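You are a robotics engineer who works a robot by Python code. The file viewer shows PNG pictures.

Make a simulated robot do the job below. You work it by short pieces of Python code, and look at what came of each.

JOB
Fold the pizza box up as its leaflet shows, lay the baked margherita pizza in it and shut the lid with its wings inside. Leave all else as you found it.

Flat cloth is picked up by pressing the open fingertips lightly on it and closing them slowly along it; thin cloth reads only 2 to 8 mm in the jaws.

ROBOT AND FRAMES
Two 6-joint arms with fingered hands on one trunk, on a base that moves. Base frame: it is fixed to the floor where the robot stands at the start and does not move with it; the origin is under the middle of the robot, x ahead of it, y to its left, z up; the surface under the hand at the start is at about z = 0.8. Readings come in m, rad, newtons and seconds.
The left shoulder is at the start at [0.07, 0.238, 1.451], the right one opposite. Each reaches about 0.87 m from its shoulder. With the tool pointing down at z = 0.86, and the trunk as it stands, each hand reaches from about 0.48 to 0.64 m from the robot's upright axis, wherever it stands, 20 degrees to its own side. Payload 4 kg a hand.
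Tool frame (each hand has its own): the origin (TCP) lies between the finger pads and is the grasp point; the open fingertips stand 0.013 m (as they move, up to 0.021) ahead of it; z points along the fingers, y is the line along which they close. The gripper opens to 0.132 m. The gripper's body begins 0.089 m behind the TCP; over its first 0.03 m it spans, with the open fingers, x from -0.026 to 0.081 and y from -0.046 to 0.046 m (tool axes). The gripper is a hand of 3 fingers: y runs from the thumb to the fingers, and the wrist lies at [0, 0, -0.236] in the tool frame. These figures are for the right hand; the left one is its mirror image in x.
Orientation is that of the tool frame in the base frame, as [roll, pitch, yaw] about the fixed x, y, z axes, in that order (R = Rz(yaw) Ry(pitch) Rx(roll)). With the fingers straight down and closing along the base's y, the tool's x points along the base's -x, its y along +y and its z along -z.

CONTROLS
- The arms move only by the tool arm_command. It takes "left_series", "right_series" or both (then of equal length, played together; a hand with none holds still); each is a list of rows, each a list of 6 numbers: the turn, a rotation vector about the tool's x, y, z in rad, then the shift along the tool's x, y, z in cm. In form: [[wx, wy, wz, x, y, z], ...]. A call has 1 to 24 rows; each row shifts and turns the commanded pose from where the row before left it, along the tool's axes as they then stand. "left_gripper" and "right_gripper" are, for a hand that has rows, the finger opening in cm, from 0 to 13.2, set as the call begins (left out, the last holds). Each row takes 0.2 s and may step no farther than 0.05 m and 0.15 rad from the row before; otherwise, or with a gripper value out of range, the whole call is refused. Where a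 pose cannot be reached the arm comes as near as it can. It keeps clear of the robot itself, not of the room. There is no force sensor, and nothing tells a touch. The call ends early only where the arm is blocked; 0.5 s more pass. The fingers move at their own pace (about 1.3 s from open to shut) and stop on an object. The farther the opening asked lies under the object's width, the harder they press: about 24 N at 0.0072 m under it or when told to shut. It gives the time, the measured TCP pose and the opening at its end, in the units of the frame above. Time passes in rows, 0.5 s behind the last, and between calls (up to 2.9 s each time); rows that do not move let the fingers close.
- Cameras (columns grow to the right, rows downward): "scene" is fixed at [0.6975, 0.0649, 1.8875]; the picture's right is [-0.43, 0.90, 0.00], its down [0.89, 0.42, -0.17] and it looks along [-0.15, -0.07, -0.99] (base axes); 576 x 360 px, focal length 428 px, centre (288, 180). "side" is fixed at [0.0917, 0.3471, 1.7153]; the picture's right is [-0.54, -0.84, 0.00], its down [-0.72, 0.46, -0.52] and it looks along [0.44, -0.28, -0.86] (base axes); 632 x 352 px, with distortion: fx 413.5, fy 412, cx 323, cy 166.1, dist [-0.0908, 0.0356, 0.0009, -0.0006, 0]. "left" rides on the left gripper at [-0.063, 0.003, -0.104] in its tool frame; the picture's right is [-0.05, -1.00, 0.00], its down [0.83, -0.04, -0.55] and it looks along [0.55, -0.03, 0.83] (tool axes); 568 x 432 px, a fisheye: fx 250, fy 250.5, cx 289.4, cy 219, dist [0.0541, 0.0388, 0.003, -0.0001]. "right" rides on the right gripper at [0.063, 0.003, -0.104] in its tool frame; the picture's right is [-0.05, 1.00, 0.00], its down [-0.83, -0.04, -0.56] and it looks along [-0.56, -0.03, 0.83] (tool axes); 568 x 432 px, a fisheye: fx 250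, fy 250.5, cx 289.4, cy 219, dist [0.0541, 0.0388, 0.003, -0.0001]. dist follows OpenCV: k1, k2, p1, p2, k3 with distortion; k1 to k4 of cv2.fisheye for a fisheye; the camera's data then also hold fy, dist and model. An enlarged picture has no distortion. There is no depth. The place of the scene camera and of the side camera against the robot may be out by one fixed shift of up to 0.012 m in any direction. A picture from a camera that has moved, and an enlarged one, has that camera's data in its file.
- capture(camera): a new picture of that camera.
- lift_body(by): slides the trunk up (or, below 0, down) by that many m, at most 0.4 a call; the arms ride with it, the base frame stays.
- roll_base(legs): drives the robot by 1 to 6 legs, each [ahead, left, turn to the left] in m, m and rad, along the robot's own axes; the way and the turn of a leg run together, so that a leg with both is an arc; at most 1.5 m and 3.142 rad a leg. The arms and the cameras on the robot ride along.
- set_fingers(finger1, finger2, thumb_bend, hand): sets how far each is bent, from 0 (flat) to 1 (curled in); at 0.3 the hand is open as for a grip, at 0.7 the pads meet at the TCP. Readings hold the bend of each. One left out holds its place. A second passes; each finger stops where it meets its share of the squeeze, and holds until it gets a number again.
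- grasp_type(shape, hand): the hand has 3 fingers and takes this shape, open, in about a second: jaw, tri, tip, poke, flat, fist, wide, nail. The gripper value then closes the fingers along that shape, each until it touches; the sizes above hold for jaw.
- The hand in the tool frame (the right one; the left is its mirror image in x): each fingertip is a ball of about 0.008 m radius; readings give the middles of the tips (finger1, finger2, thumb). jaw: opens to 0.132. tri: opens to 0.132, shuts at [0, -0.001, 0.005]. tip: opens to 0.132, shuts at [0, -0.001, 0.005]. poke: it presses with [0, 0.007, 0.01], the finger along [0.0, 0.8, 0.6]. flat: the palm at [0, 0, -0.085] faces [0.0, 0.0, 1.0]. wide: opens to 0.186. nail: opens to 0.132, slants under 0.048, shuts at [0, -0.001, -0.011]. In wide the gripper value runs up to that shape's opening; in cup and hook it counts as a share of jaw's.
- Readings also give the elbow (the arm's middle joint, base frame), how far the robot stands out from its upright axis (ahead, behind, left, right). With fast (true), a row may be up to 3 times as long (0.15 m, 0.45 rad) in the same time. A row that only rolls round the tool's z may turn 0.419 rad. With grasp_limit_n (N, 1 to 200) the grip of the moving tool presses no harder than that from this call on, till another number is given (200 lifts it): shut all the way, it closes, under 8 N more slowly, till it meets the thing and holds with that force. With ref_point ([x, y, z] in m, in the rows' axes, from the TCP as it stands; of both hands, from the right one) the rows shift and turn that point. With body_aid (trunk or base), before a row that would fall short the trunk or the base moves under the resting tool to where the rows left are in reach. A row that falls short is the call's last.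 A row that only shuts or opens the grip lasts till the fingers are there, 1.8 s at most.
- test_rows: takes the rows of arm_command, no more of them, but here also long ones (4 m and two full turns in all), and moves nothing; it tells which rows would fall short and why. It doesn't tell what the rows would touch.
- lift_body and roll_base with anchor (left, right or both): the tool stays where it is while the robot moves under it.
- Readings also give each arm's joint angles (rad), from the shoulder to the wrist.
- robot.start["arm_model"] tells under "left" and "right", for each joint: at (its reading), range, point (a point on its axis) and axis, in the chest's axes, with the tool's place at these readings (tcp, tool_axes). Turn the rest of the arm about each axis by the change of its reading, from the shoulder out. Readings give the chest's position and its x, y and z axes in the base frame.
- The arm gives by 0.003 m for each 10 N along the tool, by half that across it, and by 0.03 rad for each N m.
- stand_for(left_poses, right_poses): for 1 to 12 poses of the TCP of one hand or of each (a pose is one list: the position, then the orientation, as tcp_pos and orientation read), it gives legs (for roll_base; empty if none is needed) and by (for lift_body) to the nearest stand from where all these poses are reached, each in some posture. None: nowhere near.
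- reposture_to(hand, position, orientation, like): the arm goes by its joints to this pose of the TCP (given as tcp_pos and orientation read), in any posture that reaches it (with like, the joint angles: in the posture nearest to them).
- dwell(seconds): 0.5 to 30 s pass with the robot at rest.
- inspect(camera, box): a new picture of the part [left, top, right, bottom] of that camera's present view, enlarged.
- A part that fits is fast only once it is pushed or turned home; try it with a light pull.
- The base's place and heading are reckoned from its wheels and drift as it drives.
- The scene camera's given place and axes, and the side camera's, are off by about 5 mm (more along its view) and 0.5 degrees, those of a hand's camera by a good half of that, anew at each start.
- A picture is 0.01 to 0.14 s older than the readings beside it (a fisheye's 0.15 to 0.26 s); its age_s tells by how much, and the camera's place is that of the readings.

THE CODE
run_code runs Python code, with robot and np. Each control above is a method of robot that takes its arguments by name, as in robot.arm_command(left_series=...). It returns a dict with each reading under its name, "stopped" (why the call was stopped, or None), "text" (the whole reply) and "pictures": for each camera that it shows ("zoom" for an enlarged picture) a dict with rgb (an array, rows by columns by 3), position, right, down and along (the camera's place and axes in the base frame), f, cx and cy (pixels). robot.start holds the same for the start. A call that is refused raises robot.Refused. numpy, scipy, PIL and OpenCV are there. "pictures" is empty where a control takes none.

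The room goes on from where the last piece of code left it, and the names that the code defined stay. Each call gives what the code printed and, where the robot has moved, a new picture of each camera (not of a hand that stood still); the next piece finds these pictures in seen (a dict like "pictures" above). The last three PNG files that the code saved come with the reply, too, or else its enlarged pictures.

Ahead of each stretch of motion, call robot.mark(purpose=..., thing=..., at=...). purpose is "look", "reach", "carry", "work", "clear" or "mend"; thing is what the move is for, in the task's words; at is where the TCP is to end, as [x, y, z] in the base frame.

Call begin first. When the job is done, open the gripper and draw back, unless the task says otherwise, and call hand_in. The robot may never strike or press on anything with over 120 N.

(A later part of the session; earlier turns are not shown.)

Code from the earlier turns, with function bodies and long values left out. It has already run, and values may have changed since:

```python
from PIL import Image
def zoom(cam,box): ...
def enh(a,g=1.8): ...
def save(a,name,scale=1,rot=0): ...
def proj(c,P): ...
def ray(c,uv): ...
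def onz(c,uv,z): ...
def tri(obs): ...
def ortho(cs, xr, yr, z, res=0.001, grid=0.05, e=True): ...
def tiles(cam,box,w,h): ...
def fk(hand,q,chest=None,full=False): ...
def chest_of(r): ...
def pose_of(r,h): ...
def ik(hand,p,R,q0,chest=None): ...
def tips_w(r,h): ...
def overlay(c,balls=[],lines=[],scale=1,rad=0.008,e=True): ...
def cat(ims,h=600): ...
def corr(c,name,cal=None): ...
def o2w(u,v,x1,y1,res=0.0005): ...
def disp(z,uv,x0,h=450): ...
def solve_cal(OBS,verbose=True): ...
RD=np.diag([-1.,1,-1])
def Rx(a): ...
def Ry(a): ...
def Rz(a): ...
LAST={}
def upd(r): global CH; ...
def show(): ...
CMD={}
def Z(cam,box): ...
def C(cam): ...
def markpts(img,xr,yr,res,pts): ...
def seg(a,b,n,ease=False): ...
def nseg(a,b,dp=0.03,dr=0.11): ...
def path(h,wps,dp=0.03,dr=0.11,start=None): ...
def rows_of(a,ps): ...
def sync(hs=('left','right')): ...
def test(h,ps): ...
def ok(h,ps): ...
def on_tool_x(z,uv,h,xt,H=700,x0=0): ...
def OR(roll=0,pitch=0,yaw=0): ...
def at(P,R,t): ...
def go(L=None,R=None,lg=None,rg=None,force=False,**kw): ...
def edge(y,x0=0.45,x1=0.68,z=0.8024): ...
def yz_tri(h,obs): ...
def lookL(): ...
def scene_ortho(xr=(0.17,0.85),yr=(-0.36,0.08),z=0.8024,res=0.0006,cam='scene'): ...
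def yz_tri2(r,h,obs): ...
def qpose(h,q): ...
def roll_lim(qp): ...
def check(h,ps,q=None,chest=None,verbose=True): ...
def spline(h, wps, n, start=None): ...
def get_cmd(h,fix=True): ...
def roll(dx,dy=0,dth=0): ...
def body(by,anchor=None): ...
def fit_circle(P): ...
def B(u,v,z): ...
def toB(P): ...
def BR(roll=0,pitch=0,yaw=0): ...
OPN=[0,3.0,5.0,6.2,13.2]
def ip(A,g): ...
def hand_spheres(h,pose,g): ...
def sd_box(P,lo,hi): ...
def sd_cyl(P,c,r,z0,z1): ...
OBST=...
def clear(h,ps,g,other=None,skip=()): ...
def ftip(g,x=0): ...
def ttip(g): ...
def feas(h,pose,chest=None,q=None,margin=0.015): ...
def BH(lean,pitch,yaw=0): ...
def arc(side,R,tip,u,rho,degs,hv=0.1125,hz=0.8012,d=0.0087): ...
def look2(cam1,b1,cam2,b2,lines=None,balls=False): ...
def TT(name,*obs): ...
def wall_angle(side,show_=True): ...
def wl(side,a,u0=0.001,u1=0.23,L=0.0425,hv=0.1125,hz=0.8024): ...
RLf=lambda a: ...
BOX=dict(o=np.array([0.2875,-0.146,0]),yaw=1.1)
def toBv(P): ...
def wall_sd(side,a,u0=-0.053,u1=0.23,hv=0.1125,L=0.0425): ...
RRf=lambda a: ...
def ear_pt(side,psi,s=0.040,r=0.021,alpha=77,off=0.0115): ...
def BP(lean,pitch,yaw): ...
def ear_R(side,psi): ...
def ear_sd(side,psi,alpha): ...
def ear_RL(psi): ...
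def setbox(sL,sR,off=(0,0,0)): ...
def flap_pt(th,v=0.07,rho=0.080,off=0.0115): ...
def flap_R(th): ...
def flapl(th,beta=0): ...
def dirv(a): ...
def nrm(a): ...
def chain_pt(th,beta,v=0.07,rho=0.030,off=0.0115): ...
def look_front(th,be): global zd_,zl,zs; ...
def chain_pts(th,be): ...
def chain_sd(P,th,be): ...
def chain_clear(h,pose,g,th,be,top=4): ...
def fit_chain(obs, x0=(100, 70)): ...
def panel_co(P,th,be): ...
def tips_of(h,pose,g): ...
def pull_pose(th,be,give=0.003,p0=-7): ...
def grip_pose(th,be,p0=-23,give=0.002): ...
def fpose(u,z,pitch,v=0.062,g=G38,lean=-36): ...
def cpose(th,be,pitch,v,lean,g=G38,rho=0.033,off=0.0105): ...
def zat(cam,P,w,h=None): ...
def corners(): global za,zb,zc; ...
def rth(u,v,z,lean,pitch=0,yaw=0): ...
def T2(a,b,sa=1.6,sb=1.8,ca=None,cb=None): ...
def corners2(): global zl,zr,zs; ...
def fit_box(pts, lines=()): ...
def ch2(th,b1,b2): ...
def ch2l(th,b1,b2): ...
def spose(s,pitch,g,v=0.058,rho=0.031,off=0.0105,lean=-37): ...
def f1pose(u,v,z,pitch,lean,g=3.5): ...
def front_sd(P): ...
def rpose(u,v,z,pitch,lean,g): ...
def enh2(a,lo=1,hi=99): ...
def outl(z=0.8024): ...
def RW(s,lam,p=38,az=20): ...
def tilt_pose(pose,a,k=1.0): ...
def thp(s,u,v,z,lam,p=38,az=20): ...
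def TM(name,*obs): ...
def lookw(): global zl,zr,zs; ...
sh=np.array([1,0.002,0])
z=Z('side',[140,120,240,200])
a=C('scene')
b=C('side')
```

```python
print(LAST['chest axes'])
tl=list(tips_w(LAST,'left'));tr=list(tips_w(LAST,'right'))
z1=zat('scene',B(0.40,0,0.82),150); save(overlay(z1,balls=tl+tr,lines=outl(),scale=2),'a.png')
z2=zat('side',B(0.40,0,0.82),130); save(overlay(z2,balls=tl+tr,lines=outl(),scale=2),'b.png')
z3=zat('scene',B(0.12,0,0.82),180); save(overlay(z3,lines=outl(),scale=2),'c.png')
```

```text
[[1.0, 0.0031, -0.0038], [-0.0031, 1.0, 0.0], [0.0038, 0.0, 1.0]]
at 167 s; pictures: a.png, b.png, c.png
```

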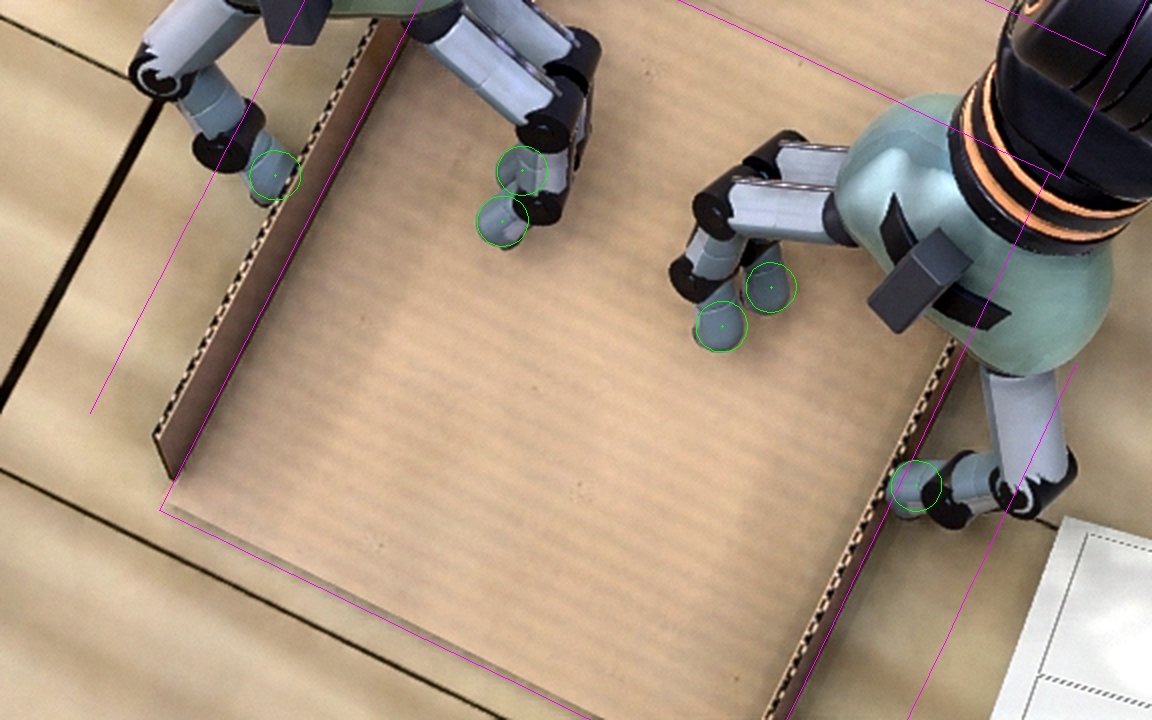

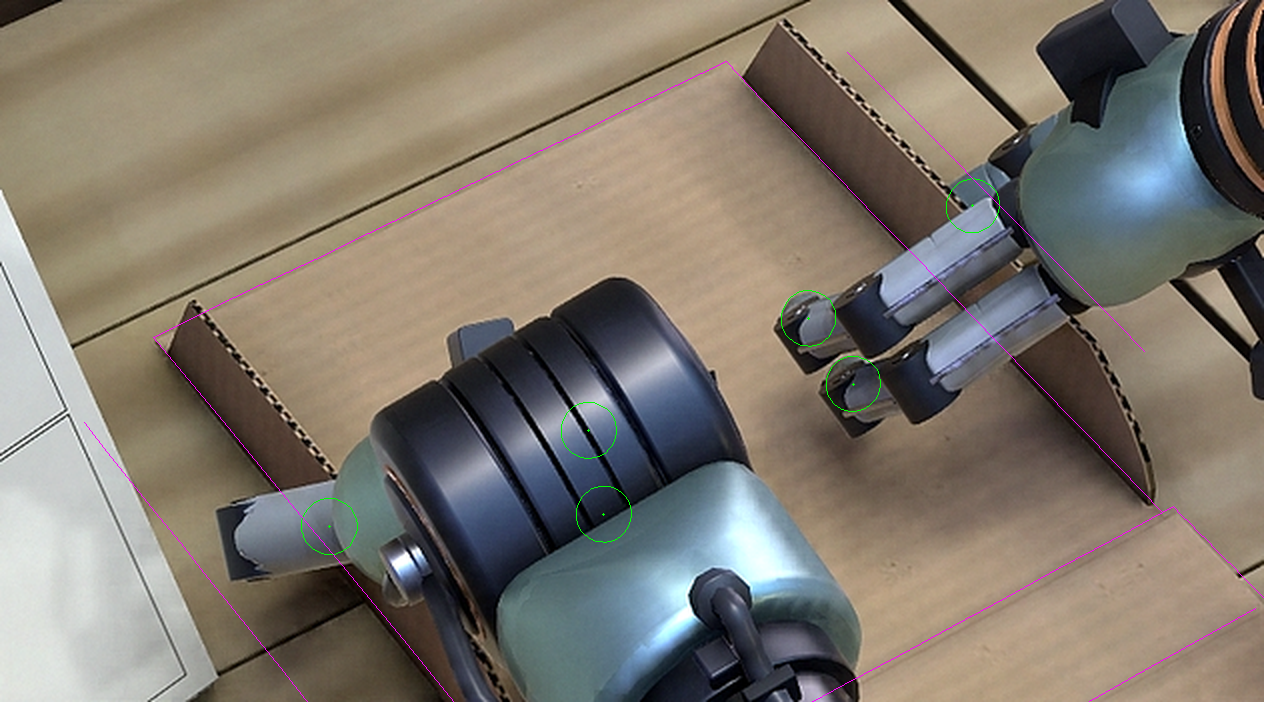

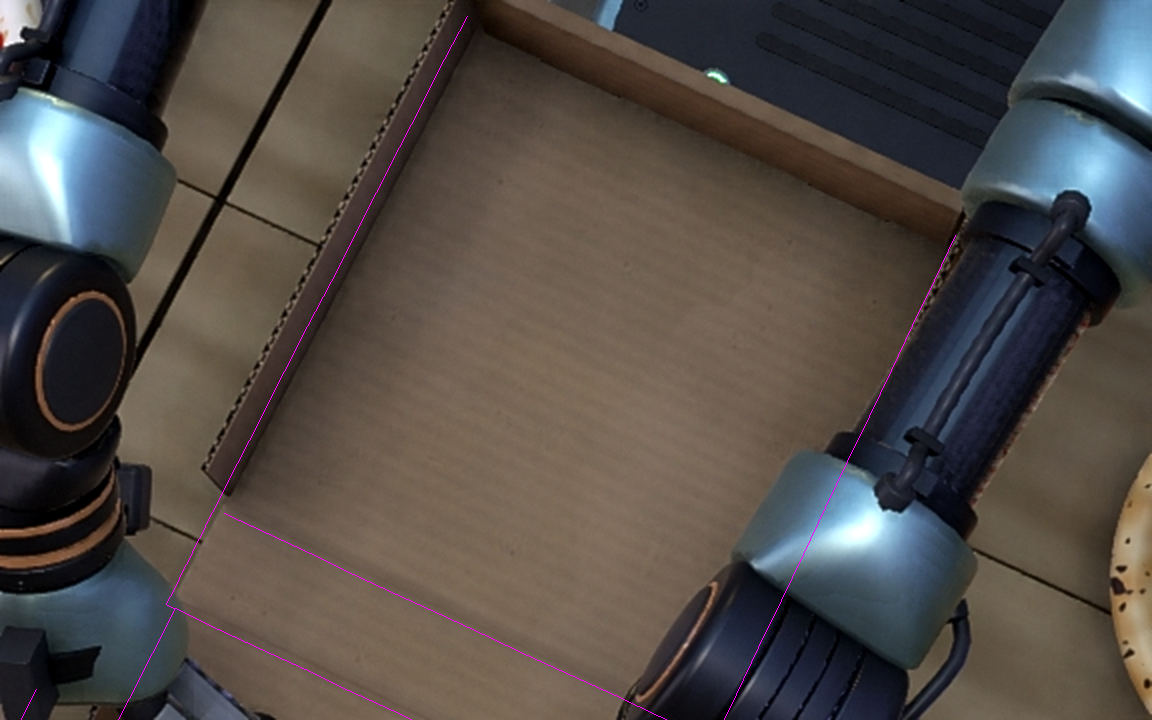

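```python
import linecache
ks=[k for k in linecache.cache if not k.endswith('.py')]
print(len(ks),ks[:3],ks[-3:])
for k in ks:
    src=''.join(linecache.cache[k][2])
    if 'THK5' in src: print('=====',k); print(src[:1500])
```

```text
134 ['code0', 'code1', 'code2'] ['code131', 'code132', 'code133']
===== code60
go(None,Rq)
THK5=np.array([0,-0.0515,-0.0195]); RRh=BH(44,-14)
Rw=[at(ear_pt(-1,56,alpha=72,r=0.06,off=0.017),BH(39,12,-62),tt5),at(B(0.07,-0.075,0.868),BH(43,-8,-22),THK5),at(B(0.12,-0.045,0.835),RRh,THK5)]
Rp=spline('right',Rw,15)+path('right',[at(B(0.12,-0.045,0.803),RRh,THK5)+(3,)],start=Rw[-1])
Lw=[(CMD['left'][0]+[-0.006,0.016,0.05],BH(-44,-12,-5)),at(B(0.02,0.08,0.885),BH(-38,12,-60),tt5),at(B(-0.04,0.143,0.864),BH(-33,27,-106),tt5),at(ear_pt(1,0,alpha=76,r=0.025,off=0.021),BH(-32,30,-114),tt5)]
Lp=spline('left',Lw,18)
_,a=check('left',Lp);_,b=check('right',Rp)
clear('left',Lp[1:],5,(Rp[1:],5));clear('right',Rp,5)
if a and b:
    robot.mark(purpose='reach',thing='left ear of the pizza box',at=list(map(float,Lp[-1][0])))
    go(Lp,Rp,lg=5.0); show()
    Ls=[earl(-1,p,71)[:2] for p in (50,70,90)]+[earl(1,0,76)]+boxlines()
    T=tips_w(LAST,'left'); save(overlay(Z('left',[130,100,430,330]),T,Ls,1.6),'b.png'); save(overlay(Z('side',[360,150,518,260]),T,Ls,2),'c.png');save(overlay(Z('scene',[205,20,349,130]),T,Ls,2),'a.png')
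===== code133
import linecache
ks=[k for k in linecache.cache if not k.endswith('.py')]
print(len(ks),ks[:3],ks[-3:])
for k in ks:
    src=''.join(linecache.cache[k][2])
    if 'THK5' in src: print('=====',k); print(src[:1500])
at 167 s; pictures: none, as the robot has not moved
```

```python
z3=zat('scene',B(0.12,0,0.82),180); z1=zat('scene',B(0.40,0,0.82),150); z2=zat('side',B(0.40,0,0.82),130)
BOX['o']=np.array([0.3422,-0.1505,0]); BOX['yaw']=0.6
UB=0.2335; LB=0.0435; ZH=0.8012
def lidframe(al,be):
    o=B(UB+LB*np.cos(np.radians(al)),0,ZH+LB*np.sin(np.radians(al))); return o,Rz(BOX['yaw'])@Ry(-(al+be))
def wingpt(s,al,be,sl,rho,w,off=0):
    o,Rl=lidframe(al,be); w=np.radians(w)
    return o+Rl@np.array([sl,s*(0.108+rho*np.cos(w)+off*np.sin(w)),rho*np.sin(w)-off*np.cos(w)])
def lidlines(al,be,w=(60,60)):
    o,Rl=lidframe(al,be); f=lambda a,b,c=0:o+Rl@np.array([a,b,c])
    L=[[f(0,0.108),f(0.224,0.108),f(0.224,-0.108),f(0,-0.108),f(0,0.108)],[B(UB,0.112,ZH),f(0,0.112),f(0,-0.112),B(UB,-0.112,ZH),B(UB,0.112,ZH)]]
    for s,ww in zip((1,-1),w): L.append([wingpt(s,al,be,a,r,ww) for a,r in ((0.004,0),(0.012,0.017),(0.03,0.031),(0.053,0.0355),(0.206,0.0355),(0.214,0))])
    return L
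def traylines():
    return [[B(0,s*0.1125,0.8024),B(0.229,s*0.1125,0.8024),B(0.229,s*0.1125,0.8437),B(0,s*0.1125,0.8437)] for s in (1,-1)]+[[B(0,-0.1125,0.847),B(0,0.1125,0.847)],[B(0.0085,-0.111,0.8024),B(0.0085,0.111,0.8024)]]
def lid_sd(al,be,w=(60,60),skipw=0):
    o,Rl=lidframe(al,be)
    def f(P):
        Q=(P-o)@Rl; D=[sd_box(Q,[0,-0.108,-0.0012],[0.224,0.108,0.0012])]
        for s,ww in zip((1,-1),w):
            if s==skipw: continue
            t=np.radians(ww); dv=s*Q[:,1]-0.108
            D.append(sd_box(np.c_[Q[:,0],dv*np.cos(t)+Q[:,2]*np.sin(t),dv*np.sin(t)-Q[:,2]*np.cos(t)],[0.015,0,-0.0012],[0.21,0.0355,0.0012]))
        Qb=(P-B(UB,0,ZH))@(Rz(BOX['yaw'])@Ry(-al)); D.append(sd_box(Qb,[0,-0.112,-0.0012],[LB,0.112,0.0012]))
        return np.min(D,0)
    return f
OBST['wallL']=lambda P:sd_box(toBv(P),[0,0.111,0.8],[0.23,0.115,0.845])
OBST['wallR']=lambda P:sd_box(toBv(P),[0,-0.115,0.8],[0.23,-0.111,0.845])
OBST['flap']=lambda P:sd_box(toBv(P),[-0.002,-0.114,0.8],[0.009,0.114,0.848])
def RP(s,th,lam,prel,az=0): return Rz(BOX['yaw'])@Ry(-th)@Rx(-s*lam)@Rz(-s*az)@Ry(-prel)@Rz(-180 if s>0 else 0)@RD
tp0=np.array([0,0,-0.011])
def pinch(s,al,be,sl,rho,lam,prel,az=0): return at(wingpt(s,al,be,sl,rho,90-lam),RP(s,al+be,lam,prel,az),tp0)
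def statics(al,be,ar=0,br=0,sl=0.105,n=0.02,tau=0.0,k=0.35/60,Mp=0.37):
    Ma=np.clip(k*(al-ar),-Mp,Mp);Mb=np.clip(k*(be-br),-Mp,Mp); b=np.radians(be)
    Ft,Fn=np.linalg.solve([[-n,sl],[LB*np.sin(b),LB*np.cos(b)]],[Mb+tau,Ma-Mb]); t=np.radians(al+be)
    return Ft,Fn,-(Ft*np.cos(t)-Fn*np.sin(t)),-(Ft*np.sin(t)+Fn*np.cos(t))
PL=[(0,0,20,38),(12,9,20,30),(25,18,21,17),(38,26,22,2),(50,34,24,-14),(63,38,26,-27),(80,38,28,-42),(98,37,30,-55)]
for al,be,lam,pr in PL:
    p=pinch(-1,al,be,0.105,0.021,lam,pr); ok,q=feas('right',p)
    print(al,be,ok,np.round(q,2),'body %.2f'%(q[1]+roll_lim(q[0])),p[0].round(3),'wrist',(p[0]-0.236*p[1][:,2]).round(3),'Ft Fn Fx Fd',np.round(statics(al,be,tau=0.08 if al else 0),1))
save(overlay(z3,lines=traylines()+lidlines(0,0,(98,98)),scale=2),'a.png');save(overlay(z2,lines=traylines()+lidlines(0,0,(98,98)),scale=2),'b.png');save(overlay(z1,lines=traylines()+lidlines(0,0,(98,98)),scale=2),'c.png')
```

```text
0 0 True [ 0.65 -0.12  0.    0.81  0.23 -0.78 -1.52] body 0.13 [ 0.732 -0.259  0.813] wrist [ 0.588 -0.324  0.988] Ft Fn Fx Fd [-0.  0.  0. -0.]
12 9 True [ 0.44 -0.13  0.    1.17  0.29 -0.73 -1.67] body 0.06 [ 0.719 -0.258  0.86 ] wrist [ 0.54  -0.33   0.997] Ft Fn Fx Fd [-2.4  0.8  2.6  0.1]
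25 18 True [ 0.28 -0.13  0.    1.44  0.41 -0.72 -1.87] body 0.03 [ 0.689 -0.259  0.901] wrist [ 0.495 -0.342  1.008] Ft Fn Fx Fd [-1.5  1.5  2.1 -0.1]
38 26 True [ 0.14 -0.13  0.    1.65  0.49 -0.73 -2.05] body 0.03 [ 0.649 -0.259  0.927] wrist [ 0.45  -0.349  1.015] Ft Fn Fx Fd [-0.6  2.1  2.1 -0.4]
50 34 True [-0.   -0.13  0.    1.82  0.55 -0.74 -2.24] body 0.03 [ 0.606 -0.26   0.937] wrist [ 0.405 -0.355  1.016] Ft Fn Fx Fd [-0.1  2.6  2.6 -0.2]
63 38 False [-0.14 -0.15  0.    1.92  0.61 -0.69 -2.45] body 0.01 [ 0.568 -0.261  0.936] wrist [ 0.363 -0.355  1.005] Ft Fn Fx Fd [ 1.4  3.1  3.4 -0.8]
80 38 False [-0.29 -0.21  0.    2.    0.63 -0.62 -2.67] body -0.05 [ 0.529 -0.263  0.925] wrist [ 0.319 -0.347  0.992] Ft Fn Fx Fd [1.5 3.2 3.5 0.2]
98 37 False [-0.42 -0.26  0.    2.    0.78 -0.48 -3.  ] body -0.10 [ 0.494 -0.264  0.903] wrist [ 0.275 -0.334  0.957] Ft Fn Fx Fd [1.7 3.1 3.4 1. ]
at 167 s; pictures: a.png, b.png, c.png
```

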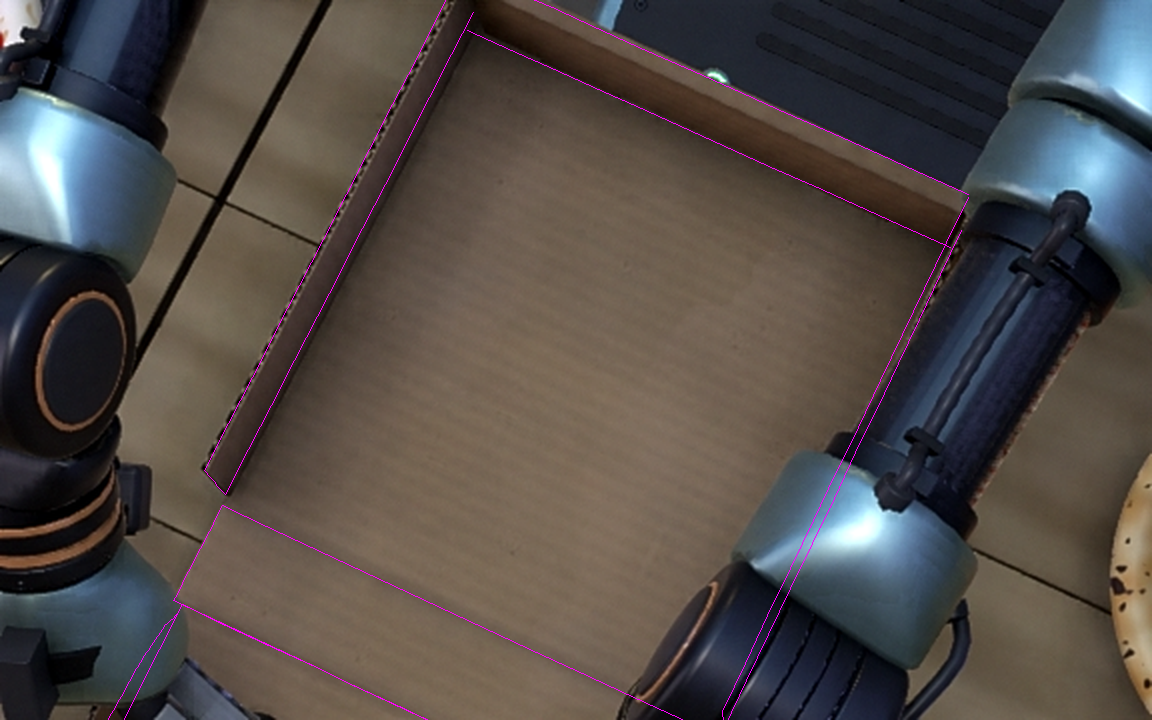

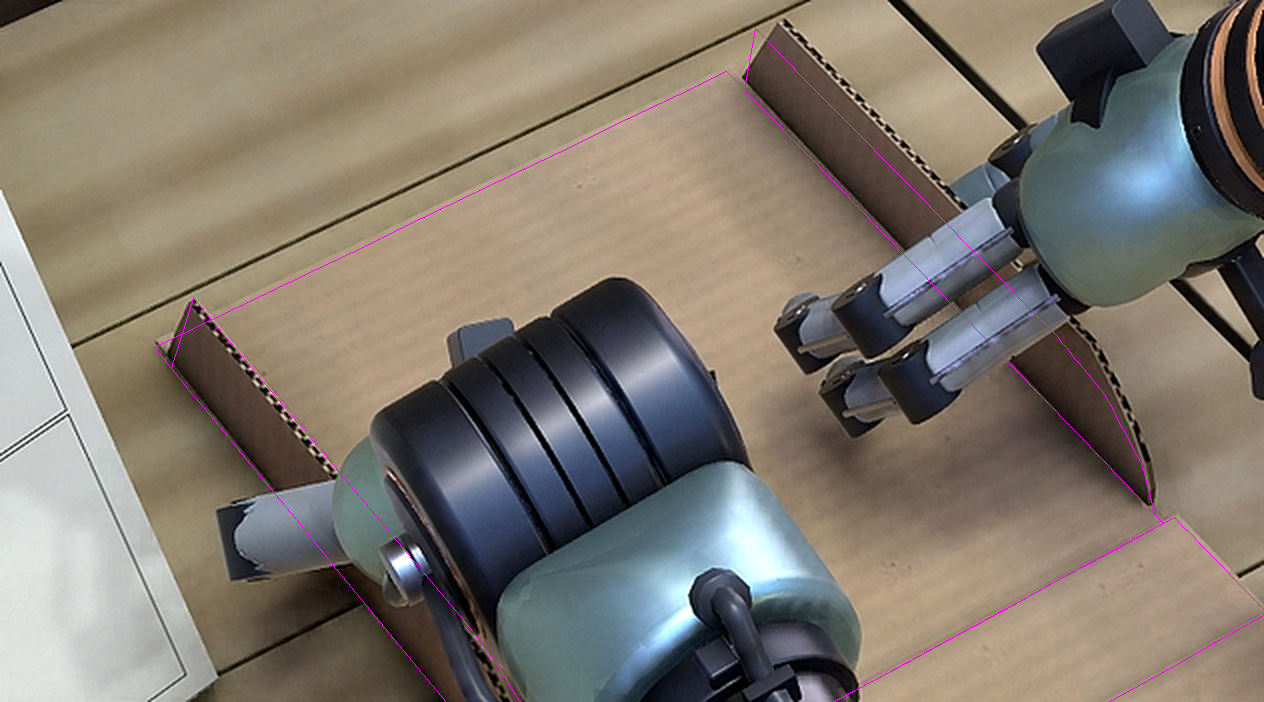

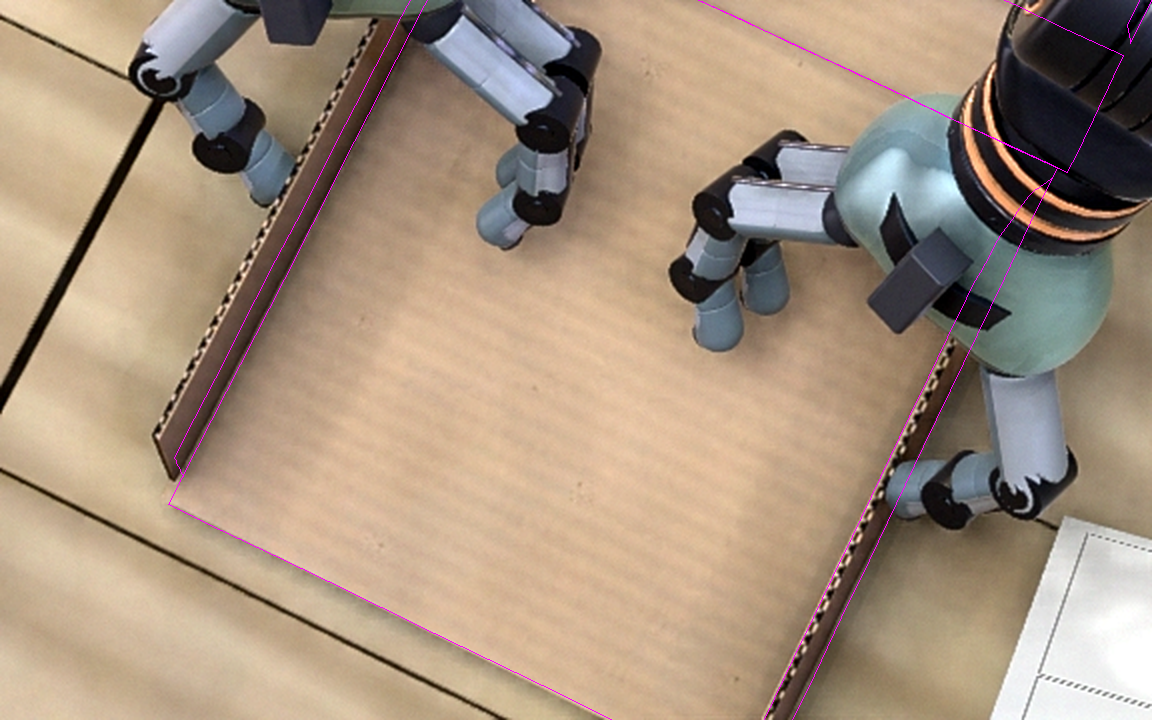

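```python
def RP(s,th,lam,prel,de=0): return Rz(BOX['yaw'])@Ry(-th)@Rx(-s*lam)@Ry(-prel)@Rx(-s*de)@Rz(-180 if s>0 else 0)@RD
for al,be in ((98,37),(80,38)):
  for lam in (28,36):
    for pr in (-70,-55,-42):
      for de in (0,8,15):
        p=pinch(-1,al,be,0.105,0.021,lam,pr,de); ok,q=feas('right',p,q=[-0.2,-0.1,0,1.9,0.6,-0.7,-2.5])
        print(al,be,lam,pr,de,ok,np.round(q,2),'body %.2f'%(q[1]+roll_lim(q[0])),'wrist',(p[0]-0.236*p[1][:,2]).round(3))
print()
THK62=np.array([0,-0.0545,-0.0175])
for lam in (38,45):
  for p_ in (0,15,30):
    for az in (0,20):
        p=at(B(0.10,0.05,0.8024+0.0095),RW(1,lam,p_,az),THK62); ok,q=feas('left',p)
        P,r_,nm=hand_spheres('left',p,6.2); j=np.argmin(P[:,2]-r_)
        print(lam,p_,az,ok,np.round(q,2),'body %.2f'%(q[1]+roll_lim(q[0])),'wrist',(p[0]-0.236*p[1][:,2]).round(3),nm[j],round((P[:,2]-r_)[j]-0.8024,4))
```

```text
98 37 28 -70 0 False [-0.4  -0.4   0.    2.09  0.25 -0.68 -2.64] body -0.24 wrist [ 0.286 -0.305  1.007]
98 37 28 -70 8 False [-0.35 -0.33  0.    2.11  0.29 -0.84 -2.58] body -0.17 wrist [ 0.299 -0.332  1.016]
98 37 28 -70 15 False [-0.29 -0.2   0.    2.11  0.41 -0.96 -2.52] body -0.04 wrist [ 0.313 -0.355  1.023]
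98 37 28 -55 0 False [-0.43 -0.28  0.    2.    0.78 -0.46 -3.  ] body -0.12 wrist [ 0.273 -0.33   0.955]
98 37 28 -55 8 False [-0.39 -0.16  0.    2.    0.85 -0.57 -2.94] body -0.00 wrist [ 0.286 -0.357  0.965]
98 37 28 -55 15 True [-0.34 -0.06  0.    2.    0.9  -0.68 -2.87] body 0.10 wrist [ 0.3   -0.379  0.973]
98 37 28 -42 0 False [-0.4  -0.17  0.    1.99  0.96 -0.48 -3.  ] body -0.01 wrist [ 0.273 -0.348  0.907]
98 37 28 -42 8 False [-0.36 -0.07  0.    1.98  1.05 -0.57 -3.  ] body 0.09 wrist [ 0.286 -0.374  0.918]
98 37 28 -42 15 False [-0.33  0.01  0.    1.96  1.12 -0.66 -3.  ] body 0.17 wrist [ 0.301 -0.396  0.927]
98 37 36 -70 0 False [-0.38 -0.4   0.    2.11  0.23 -0.74 -2.75] body -0.24 wrist [ 0.292 -0.317  1.012]
98 37 36 -70 8 False [-0.32 -0.28  0.    2.12  0.3  -0.91 -2.66] body -0.12 wrist [ 0.307 -0.341  1.024]
98 37 36 -70 15 False [-0.25 -0.16  0.    2.11  0.41 -1.05 -2.6 ] body -0.00 wrist [ 0.323 -0.362  1.033]
98 37 36 -55 0 False [-0.4  -0.2   0.    2.02  0.75 -0.55 -3.  ] body -0.05 wrist [ 0.281 -0.347  0.963]
98 37 36 -55 8 True [-0.35 -0.09  0.    2.01  0.83 -0.66 -2.95] body 0.07 wrist [ 0.297 -0.372  0.975]
98 37 36 -55 15 True [-0.3   0.    0.    2.01  0.88 -0.78 -2.89] body 0.16 wrist [ 0.313 -0.392  0.985]
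98 37 36 -42 0 False [-0.37 -0.09  0.    2.01  0.95 -0.56 -3.  ] body 0.07 wrist [ 0.284 -0.37   0.917]
98 37 36 -42 8 False [-0.33  0.    0.    1.99  1.03 -0.66 -3.  ] body 0.16 wrist [ 0.299 -0.394  0.93 ]
98 37 36 -42 15 False [-0.29  0.07  0.    1.97  1.1  -0.75 -3.  ] body 0.23 wrist [ 0.315 -0.413  0.941]
80 38 28 -70 0 False [-0.1  -0.4   0.    2.08 -0.06 -1.21 -2.33] body -0.24 wrist [ 0.36  -0.304  1.083]
80 38 28 -70 8 False [-0.04 -0.31  0.    2.07  0.06 -1.33 -2.29] body -0.15 wrist [ 0.375 -0.331  1.088]
80 38 28 -70 15 False [ 0.01 -0.18  0.    2.04  0.26 -1.42 -2.23] body -0.02 wrist [ 0.39  -0.354  1.09 ]
80 38 28 -55 0 False [-0.23 -0.33  0.    2.08  0.22 -0.89 -2.44] body -0.17 wrist [ 0.332 -0.329  1.037]
80 38 28 -55 8 False [-0.17 -0.18  0.    2.07  0.39 -1.02 -2.39] body -0.02 wrist [ 0.347 -0.356  1.043]
80 38 28 -55 15 True [-0.11 -0.06  0.    2.03  0.55 -1.1  -2.37] body 0.09 wrist [ 0.363 -0.378  1.046]
80 38 28 -42 0 False [-0.29 -0.21  0.    2.    0.63 -0.62 -2.67] body -0.05 wrist [ 0.319 -0.347  0.992]
80 38 28 -42 8 True [-0.23 -0.08  0.    1.99  0.76 -0.74 -2.64] body 0.08 wrist [ 0.334 -0.374  0.998]
80 38 28 -42 15 True [-0.18  0.02  0.    1.96  0.89 -0.83 -2.63] body 0.18 wrist [ 0.35  -0.396  1.002]
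80 38 36 -70 0 False [-0.08 -0.4   0.    2.08 -0.06 -1.25 -2.46] body -0.24 wrist [ 0.366 -0.316  1.086]
80 38 36 -70 8 False [-0.   -0.26  0.    2.06  0.12 -1.4  -2.38] body -0.10 wrist [ 0.384 -0.341  1.093]
80 38 36 -70 15 True [ 0.06 -0.14  0.    2.01  0.3  -1.49 -2.33] body 0.02 wrist [ 0.402 -0.361  1.097]
80 38 36 -55 0 False [-0.19 -0.23  0.    2.08  0.31 -0.98 -2.51] body -0.07 wrist [ 0.342 -0.347  1.042]
80 38 36 -55 8 True [-0.12 -0.1   0.    2.05  0.47 -1.1  -2.47] body 0.06 wrist [ 0.361 -0.371  1.05 ]
80 38 36 -55 15 True [-0.05 -0.    0.    2.    0.62 -1.18 -2.45] body 0.16 wrist [ 0.379 -0.391  1.055]
80 38 36 -42 0 True [-0.24 -0.1   0.    1.99  0.71 -0.72 -2.72] body 0.06 wrist [ 0.331 -0.369  0.998]
80 38 36 -42 8 True [-0.18  0.01  0.    1.97  0.84 -0.84 -2.69] body 0.17 wrist [ 0.349 -0.393  1.006]
80 38 36 -42 15 True [-0.12  0.09  0.    1.93  0.96 -0.94 -2.7 ] body 0.25 wrist [ 0.368 -0.413  1.012]

38 0 0 False [ 0.11 -0.29  0.    1.65  0.38 -1.73 -1.46] body -0.13 wrist [ 0.441 -0.008  1.018] th_0 -0.0027
38 0 20 False [ 0.05 -0.3   0.    1.72  0.37 -1.74 -1.83] body -0.14 wrist [ 0.422 -0.005  1.016] th_0 -0.0032
38 15 0 False [-0.07 -0.37  0.    1.83  0.29 -1.49 -1.54] body -0.21 wrist [ 0.384 -0.013  1.012] th_0 -0.0022
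38 15 20 False [-0.12 -0.31  0.    1.85  0.45 -1.48 -1.89] body -0.15 wrist [0.369 0.005 0.998] th_0 -0.0019
38 30 0 False [-0.23 -0.4   0.    1.9   0.34 -1.2  -1.64] body -0.24 wrist [ 0.332 -0.027  0.995] th_0 -0.0009
38 30 20 False [-0.29 -0.33  0.    1.91  0.57 -1.18 -2.01] body -0.17 wrist [0.319 0.005 0.97 ] th_1 -0.0007
45 0 0 False [ 0.11 -0.21  0.    1.64  0.59 -1.7  -1.45] body -0.05 wrist [0.44  0.017 1.005] th_1 -0.0007
45 0 20 False [ 0.05 -0.21  0.    1.7   0.58 -1.71 -1.81] body -0.05 wrist [0.422 0.019 1.003] th_1 -0.0007
45 15 0 False [-0.07 -0.27  0.    1.82  0.5  -1.46 -1.5 ] body -0.11 wrist [0.384 0.011 1.   ] th_1 -0.0007
45 15 20 False [-0.12 -0.21  0.    1.83  0.65 -1.44 -1.86] body -0.06 wrist [0.369 0.026 0.984] th_1 -0.0007
45 30 0 False [-0.25 -0.37  0.    1.91  0.44 -1.18 -1.61] body -0.22 wrist [ 0.331 -0.005  0.984] th_1 -0.0007
45 30 20 False [-0.28 -0.24  0.    1.87  0.76 -1.14 -2.  ] body -0.08 wrist [0.319 0.023 0.955] th_1 -0.0006
at 167 s; pictures: none, as the robot has not moved
```

```python
res=[]
for lam in (44,50,56):
  for p_ in (0,15,30):
    for az in (0,20,35):
      for v in (0.045,0.055,0.065):
        p=at(B(0.11,v,0.8024+0.0095),RW(1,lam,p_,az),THK62)
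        P,r_,nm=hand_spheres('left',p,6.2)
        dw=(OBST['wallL'](P)-r_).min(); df=(OBST['flap'](P)-r_).min(); dl=(lid_sd(98,38)(P)-r_).min()
        if dw<0.006 or df<0.008: continue
        ok,q=feas('left',p,q=[0,-0.1,0,1.8,0.6,-1.5,-1.7])
        if ok:
            j=np.argmin(P[:,2]-r_); Q,rq,_=hand_spheres('right',pinch(-1,98,37,0.105,0.021,32,-55,12),0)
            dh=((np.linalg.norm(P[:,None]-Q[None],axis=2)-rq[None]).min(1)-r_).min()
            print(lam,p_,az,v,np.round(q,2),'body %.2f'%(q[1]+roll_lim(q[0])),nm[j],round((P[:,2]-r_)[j]-0.8024,4),'wall %.3f front %.3f lid %.3f hand %.3f'%(dw,df,dl,dh))
```

```text
50 0 0 0.055 [ 0.14 -0.13  0.    1.58  0.74 -1.66 -1.45] body 0.03 th_1 -0.0006 wall 0.012 front 0.058 lid -0.034 hand 0.059
50 0 20 0.055 [ 0.08 -0.13  0.    1.65  0.74 -1.67 -1.81] body 0.02 th_1 -0.0007 wall 0.011 front 0.033 lid -0.039 hand 0.060
50 0 35 0.055 [ 0.04 -0.13  0.    1.68  0.75 -1.67 -2.08] body 0.03 th_1 -0.0007 wall 0.011 front 0.016 lid -0.028 hand 0.073
50 15 20 0.055 [-0.09 -0.13  0.    1.77  0.82 -1.4  -1.86] body 0.03 th_1 -0.0006 wall 0.008 front 0.011 lid -0.010 hand 0.062
56 0 0 0.045 [ 0.13 -0.1   0.    1.54  0.88 -1.62 -1.48] body 0.05 th_1 -0.0006 wall 0.015 front 0.054 lid -0.035 hand 0.057
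56 0 0 0.055 [ 0.13 -0.08  0.    1.55  0.9  -1.62 -1.48] body 0.08 th_1 -0.0006 wall 0.007 front 0.054 lid -0.026 hand 0.067
56 0 20 0.045 [ 0.07 -0.11  0.    1.6   0.87 -1.63 -1.83] body 0.05 th_1 -0.0006 wall 0.015 front 0.028 lid -0.035 hand 0.057
56 0 35 0.045 [ 0.03 -0.1   0.    1.63  0.88 -1.62 -2.1 ] body 0.06 th_1 -0.0006 wall 0.008 front 0.009 lid -0.022 hand 0.068
56 15 0 0.055 [-0.04 -0.11  0.    1.73  0.84 -1.38 -1.48] body 0.04 th_1 -0.0006 wall 0.007 front 0.036 lid -0.023 hand 0.065
at 167 s; pictures: none, as the robot has not moved
```

```python
Q,rq,_=hand_spheres('right',pinch(-1,98,37,0.105,0.021,32,-55,12),0)
for u in (0.05,0.06,0.07,0.08):
 for lam in (48,52,56):
  for p_ in (0,10,20):
    for az in (-15,0,15):
      for v in (0.05,0.058):
        p=at(B(u,v,0.8024+0.0095),RW(1,lam,p_,az),THK62)
        P,r_,nm=hand_spheres('left',p,6.2)
        dw=(OBST['wallL'](P)-r_).min(); df=(OBST['flap'](P)-r_).min(); dl=(lid_sd(98,38)(P)-r_).min()
        if dw<0.007 or df<0.007 or dl<0.006: continue
        ok,q=feas('left',p,q=[0,-0.1,0,1.8,0.6,-1.5,-1.7],margin=0.0)
        if ok:
            j=np.argmin(P[:,2]-r_)
            dh=((np.linalg.norm(P[:,None]-Q[None],axis=2)-rq[None]).min(1)-r_).min()
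            print(u,lam,p_,az,v,np.round(q,2),'body %.2f'%(q[1]+roll_lim(q[0])),nm[j],round((P[:,2]-r_)[j]-0.8024,4),'wall %.3f front %.3f lid %.3f hand %.3f'%(dw,df,dl,dh))
```

```text
0.05 56 10 0 0.05 [-0.17 -0.14  0.    1.86  0.83 -1.49 -1.49] body 0.02 th_1 -0.0006 wall 0.011 front 0.020 lid 0.008 hand 0.065
0.05 56 10 15 0.05 [-0.21 -0.12  0.    1.87  0.9  -1.47 -1.78] body 0.04 th_1 -0.0006 wall 0.009 front 0.014 lid 0.020 hand 0.075
0.06 56 10 15 0.05 [-0.18 -0.11  0.    1.85  0.91 -1.47 -1.77] body 0.05 th_1 -0.0006 wall 0.009 front 0.019 lid 0.013 hand 0.071
0.07 56 10 15 0.05 [-0.15 -0.11  0.    1.82  0.91 -1.47 -1.77] body 0.05 th_1 -0.0006 wall 0.009 front 0.025 lid 0.006 hand 0.067
0.07 56 20 15 0.05 [-0.26 -0.13  0.    1.87  0.94 -1.28 -1.83] body 0.03 th_1 -0.0005 wall 0.008 front 0.011 lid 0.021 hand 0.068
0.08 56 20 15 0.05 [-0.23 -0.12  0.    1.84  0.94 -1.28 -1.83] body 0.03 th_1 -0.0005 wall 0.008 front 0.018 lid 0.015 hand 0.066
at 167 s; pictures: none, as the robot has not moved
```

```python
import re
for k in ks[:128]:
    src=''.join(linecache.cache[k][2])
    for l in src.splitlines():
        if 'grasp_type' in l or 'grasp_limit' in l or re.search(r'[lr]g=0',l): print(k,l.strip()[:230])
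print(OPN)
```

```text
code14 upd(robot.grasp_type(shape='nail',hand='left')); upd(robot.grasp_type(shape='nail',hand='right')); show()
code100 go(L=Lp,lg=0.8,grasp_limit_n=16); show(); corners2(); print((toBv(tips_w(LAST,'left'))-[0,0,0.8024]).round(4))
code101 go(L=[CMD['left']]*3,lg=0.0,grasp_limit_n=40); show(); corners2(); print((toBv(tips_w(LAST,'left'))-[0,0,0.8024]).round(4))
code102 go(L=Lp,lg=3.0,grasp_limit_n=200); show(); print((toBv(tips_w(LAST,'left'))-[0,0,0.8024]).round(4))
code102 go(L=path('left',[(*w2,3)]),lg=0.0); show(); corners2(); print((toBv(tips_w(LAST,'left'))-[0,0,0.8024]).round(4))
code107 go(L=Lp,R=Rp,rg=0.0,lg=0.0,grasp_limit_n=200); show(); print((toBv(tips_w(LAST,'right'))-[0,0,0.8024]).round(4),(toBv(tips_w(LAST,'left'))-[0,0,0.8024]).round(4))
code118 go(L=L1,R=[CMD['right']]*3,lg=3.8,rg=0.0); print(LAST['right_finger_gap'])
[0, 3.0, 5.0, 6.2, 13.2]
at 167 s; pictures: none, as the robot has not moved
```

```python
for h in ('left','right'): print(h,(toBv(tips_of(h,CMD[h],6.2))-[0,0,0.8]).round(4).tolist())
HOLD=lambda dz=0,du=0,dv=0: at(B(0.075+du,0.048+dv,0.8024+0.0095+dz),RW(1,56,20,15),THK62)
rel=lambda s:[thp(s,0.3875,0.123,0.032,3,38,21),thp(s,0.3875,0.1315,0.036,2,38,21)]
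L1=path('left',[(*w,1) for w in rel(1)]+[(*thp(1,0.386,0.134,0.048,2,38,21),1)])
Lw=[thp(1,0.36,0.135,0.075,6,38,21),thp(1,0.25,0.115,0.095,25,33,20),HOLD(0.06,0.035,0.004),HOLD(0.018,0.003,0)]
L2=spline('left',Lw,15,start=L1[-1]); L3=path('left',[(*HOLD(0.002),1),(*HOLD(-0.008),2)],start=L2[-1])
Lp=L1+L2+L3
R1=path('right',[(*w,1) for w in rel(-1)]+[(*thp(-1,0.386,0.138,0.036,4,38,19),1)])
R2=spline('right',[thp(-1,0.383,0.144,0.026,12,38,8),thp(-1,0.382,0.143,0.019,17,38,0)],6,start=R1[-1])
Rp=R1+R2
OBST['lid']=lid_sd(0,0,(58,58))
check('left',Lp);check('right',Rp)
clear('left',Lp[2:-3],6.2,(Rp[2:],6.2));clear('right',Rp[2:],6.2)
print(len(Lp),max(np.linalg.norm(r[3:]) for r in rows_of(CMD['left'],Lp)),max(np.linalg.norm(r[:3]) for r in rows_of(CMD['left'],Lp)))
```

```text
left [[0.3528, 0.0418, 0.0277], [0.3704, 0.0361, 0.0429], [0.3889, 0.1117, 0.0311]]
right [[0.3529, -0.0443, 0.0279], [0.3705, -0.0385, 0.0432], [0.3889, -0.1142, 0.0314]]
left n 21 jmargin 0.24 body 0.014 elbow 0.96 err 0.0000 jump 0.16 bad [] q [-0.24 -0.13  0.    1.83  0.95 -1.26 -1.85]
right n 9 jmargin 0.22 body 0.062 elbow 0.92 err 0.0000 jump 0.07 bad [] q [ 0.61 -0.16  0.    0.92  0.11 -0.86 -1.47]
left clear: {'table': '20mm@15 th_1', 'leaflet': '16mm@0 th_1', 'wallL': '17mm@15 th_2', 'flap': '31mm@15 body', 'lid': '8mm@0 th_0'}
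right clear: {'table': '9mm@6 th_0', 'stone': '56mm@6 th_2', 'wallR': '24mm@5 cam', 'lid': '1mm@0 th_0'}
21 2.85930483267071 0.08235015214332951
at 167 s; pictures: none, as the robot has not moved
```

```python
robot.mark(purpose='reach',thing='tray floor (hold it down) and right lid wing',at=Lp[-1][0].tolist())
go(L=Lp,R=Rp); show()
def lookb(al,be,w=(58,58),cams=('scene','side','right'),P=None,size=(230,190)):
    global ZZ; ZZ={}
    P=B(0.25,0,0.83) if P is None else P
    T=list(tips_w(LAST,'left'))+list(tips_w(LAST,'right'))
    for c,n in zip(cams,'abc'):
        z=zat(c,P,size[0] if c=='scene' else size[1]) if c in('scene','side') else C(c); ZZ[c]=z
        save(overlay(z,balls=T,lines=traylines()+lidlines(al,be,w),scale=2 if c in('scene','side') else 1.8),n+'.png')
    for h in ('left','right'): print(h,(toBv(tips_w(LAST,h))-[0,0,0.8]).round(4).tolist())
lookb(0,0,size=(300,200))
```

```text
left [ 0.4099 -0.1471  0.8425] gap 0.0619 nail  err(mm) [ 1.1 -1.4  2.9] rot 0.006 
   q [-0.243, -0.138, 0.0, 1.843, 0.932, -1.272, -1.847] 
   tips [[0.3887, -0.169, 0.8695], [0.4107, -0.1657, 0.8792], [0.4184, -0.1238, 0.8134]] 
   tool [[-0.0118, 0.0389, -0.0014], [0.0125, 0.0392, -0.0011], [-0.0003, -0.0381, -0.0031]]
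right [ 0.7257 -0.2523  0.8291] gap 0.0619 nail  err(mm) [-0.9 -0.9  0.3] rot 0.004 
   q [0.606, -0.155, 0.0, 0.939, 0.105, -0.862, -1.475] 
   tips [[0.7154, -0.2135, 0.8346], [0.7338, -0.2177, 0.8492], [0.7247, -0.2912, 0.8191]] 
   tool [[0.0115, 0.0388, -0.0014], [-0.0124, 0.0388, -0.0021], [0.0001, -0.0401, -0.0022]]
chest [-0.007, -0.1538, 1.2881] base [-0.0095, -0.1527, 0.001] t 171.7
left [[0.0463, -0.019, 0.0695], [0.0684, -0.0159, 0.0792], [0.0765, 0.0259, 0.0134]]
right [[0.3725, -0.0669, 0.0346], [0.3909, -0.0713, 0.0492], [0.381, -0.1447, 0.0191]]
at 172 s; pictures: scene, right, left, side, a.png, b.png, c.png
```

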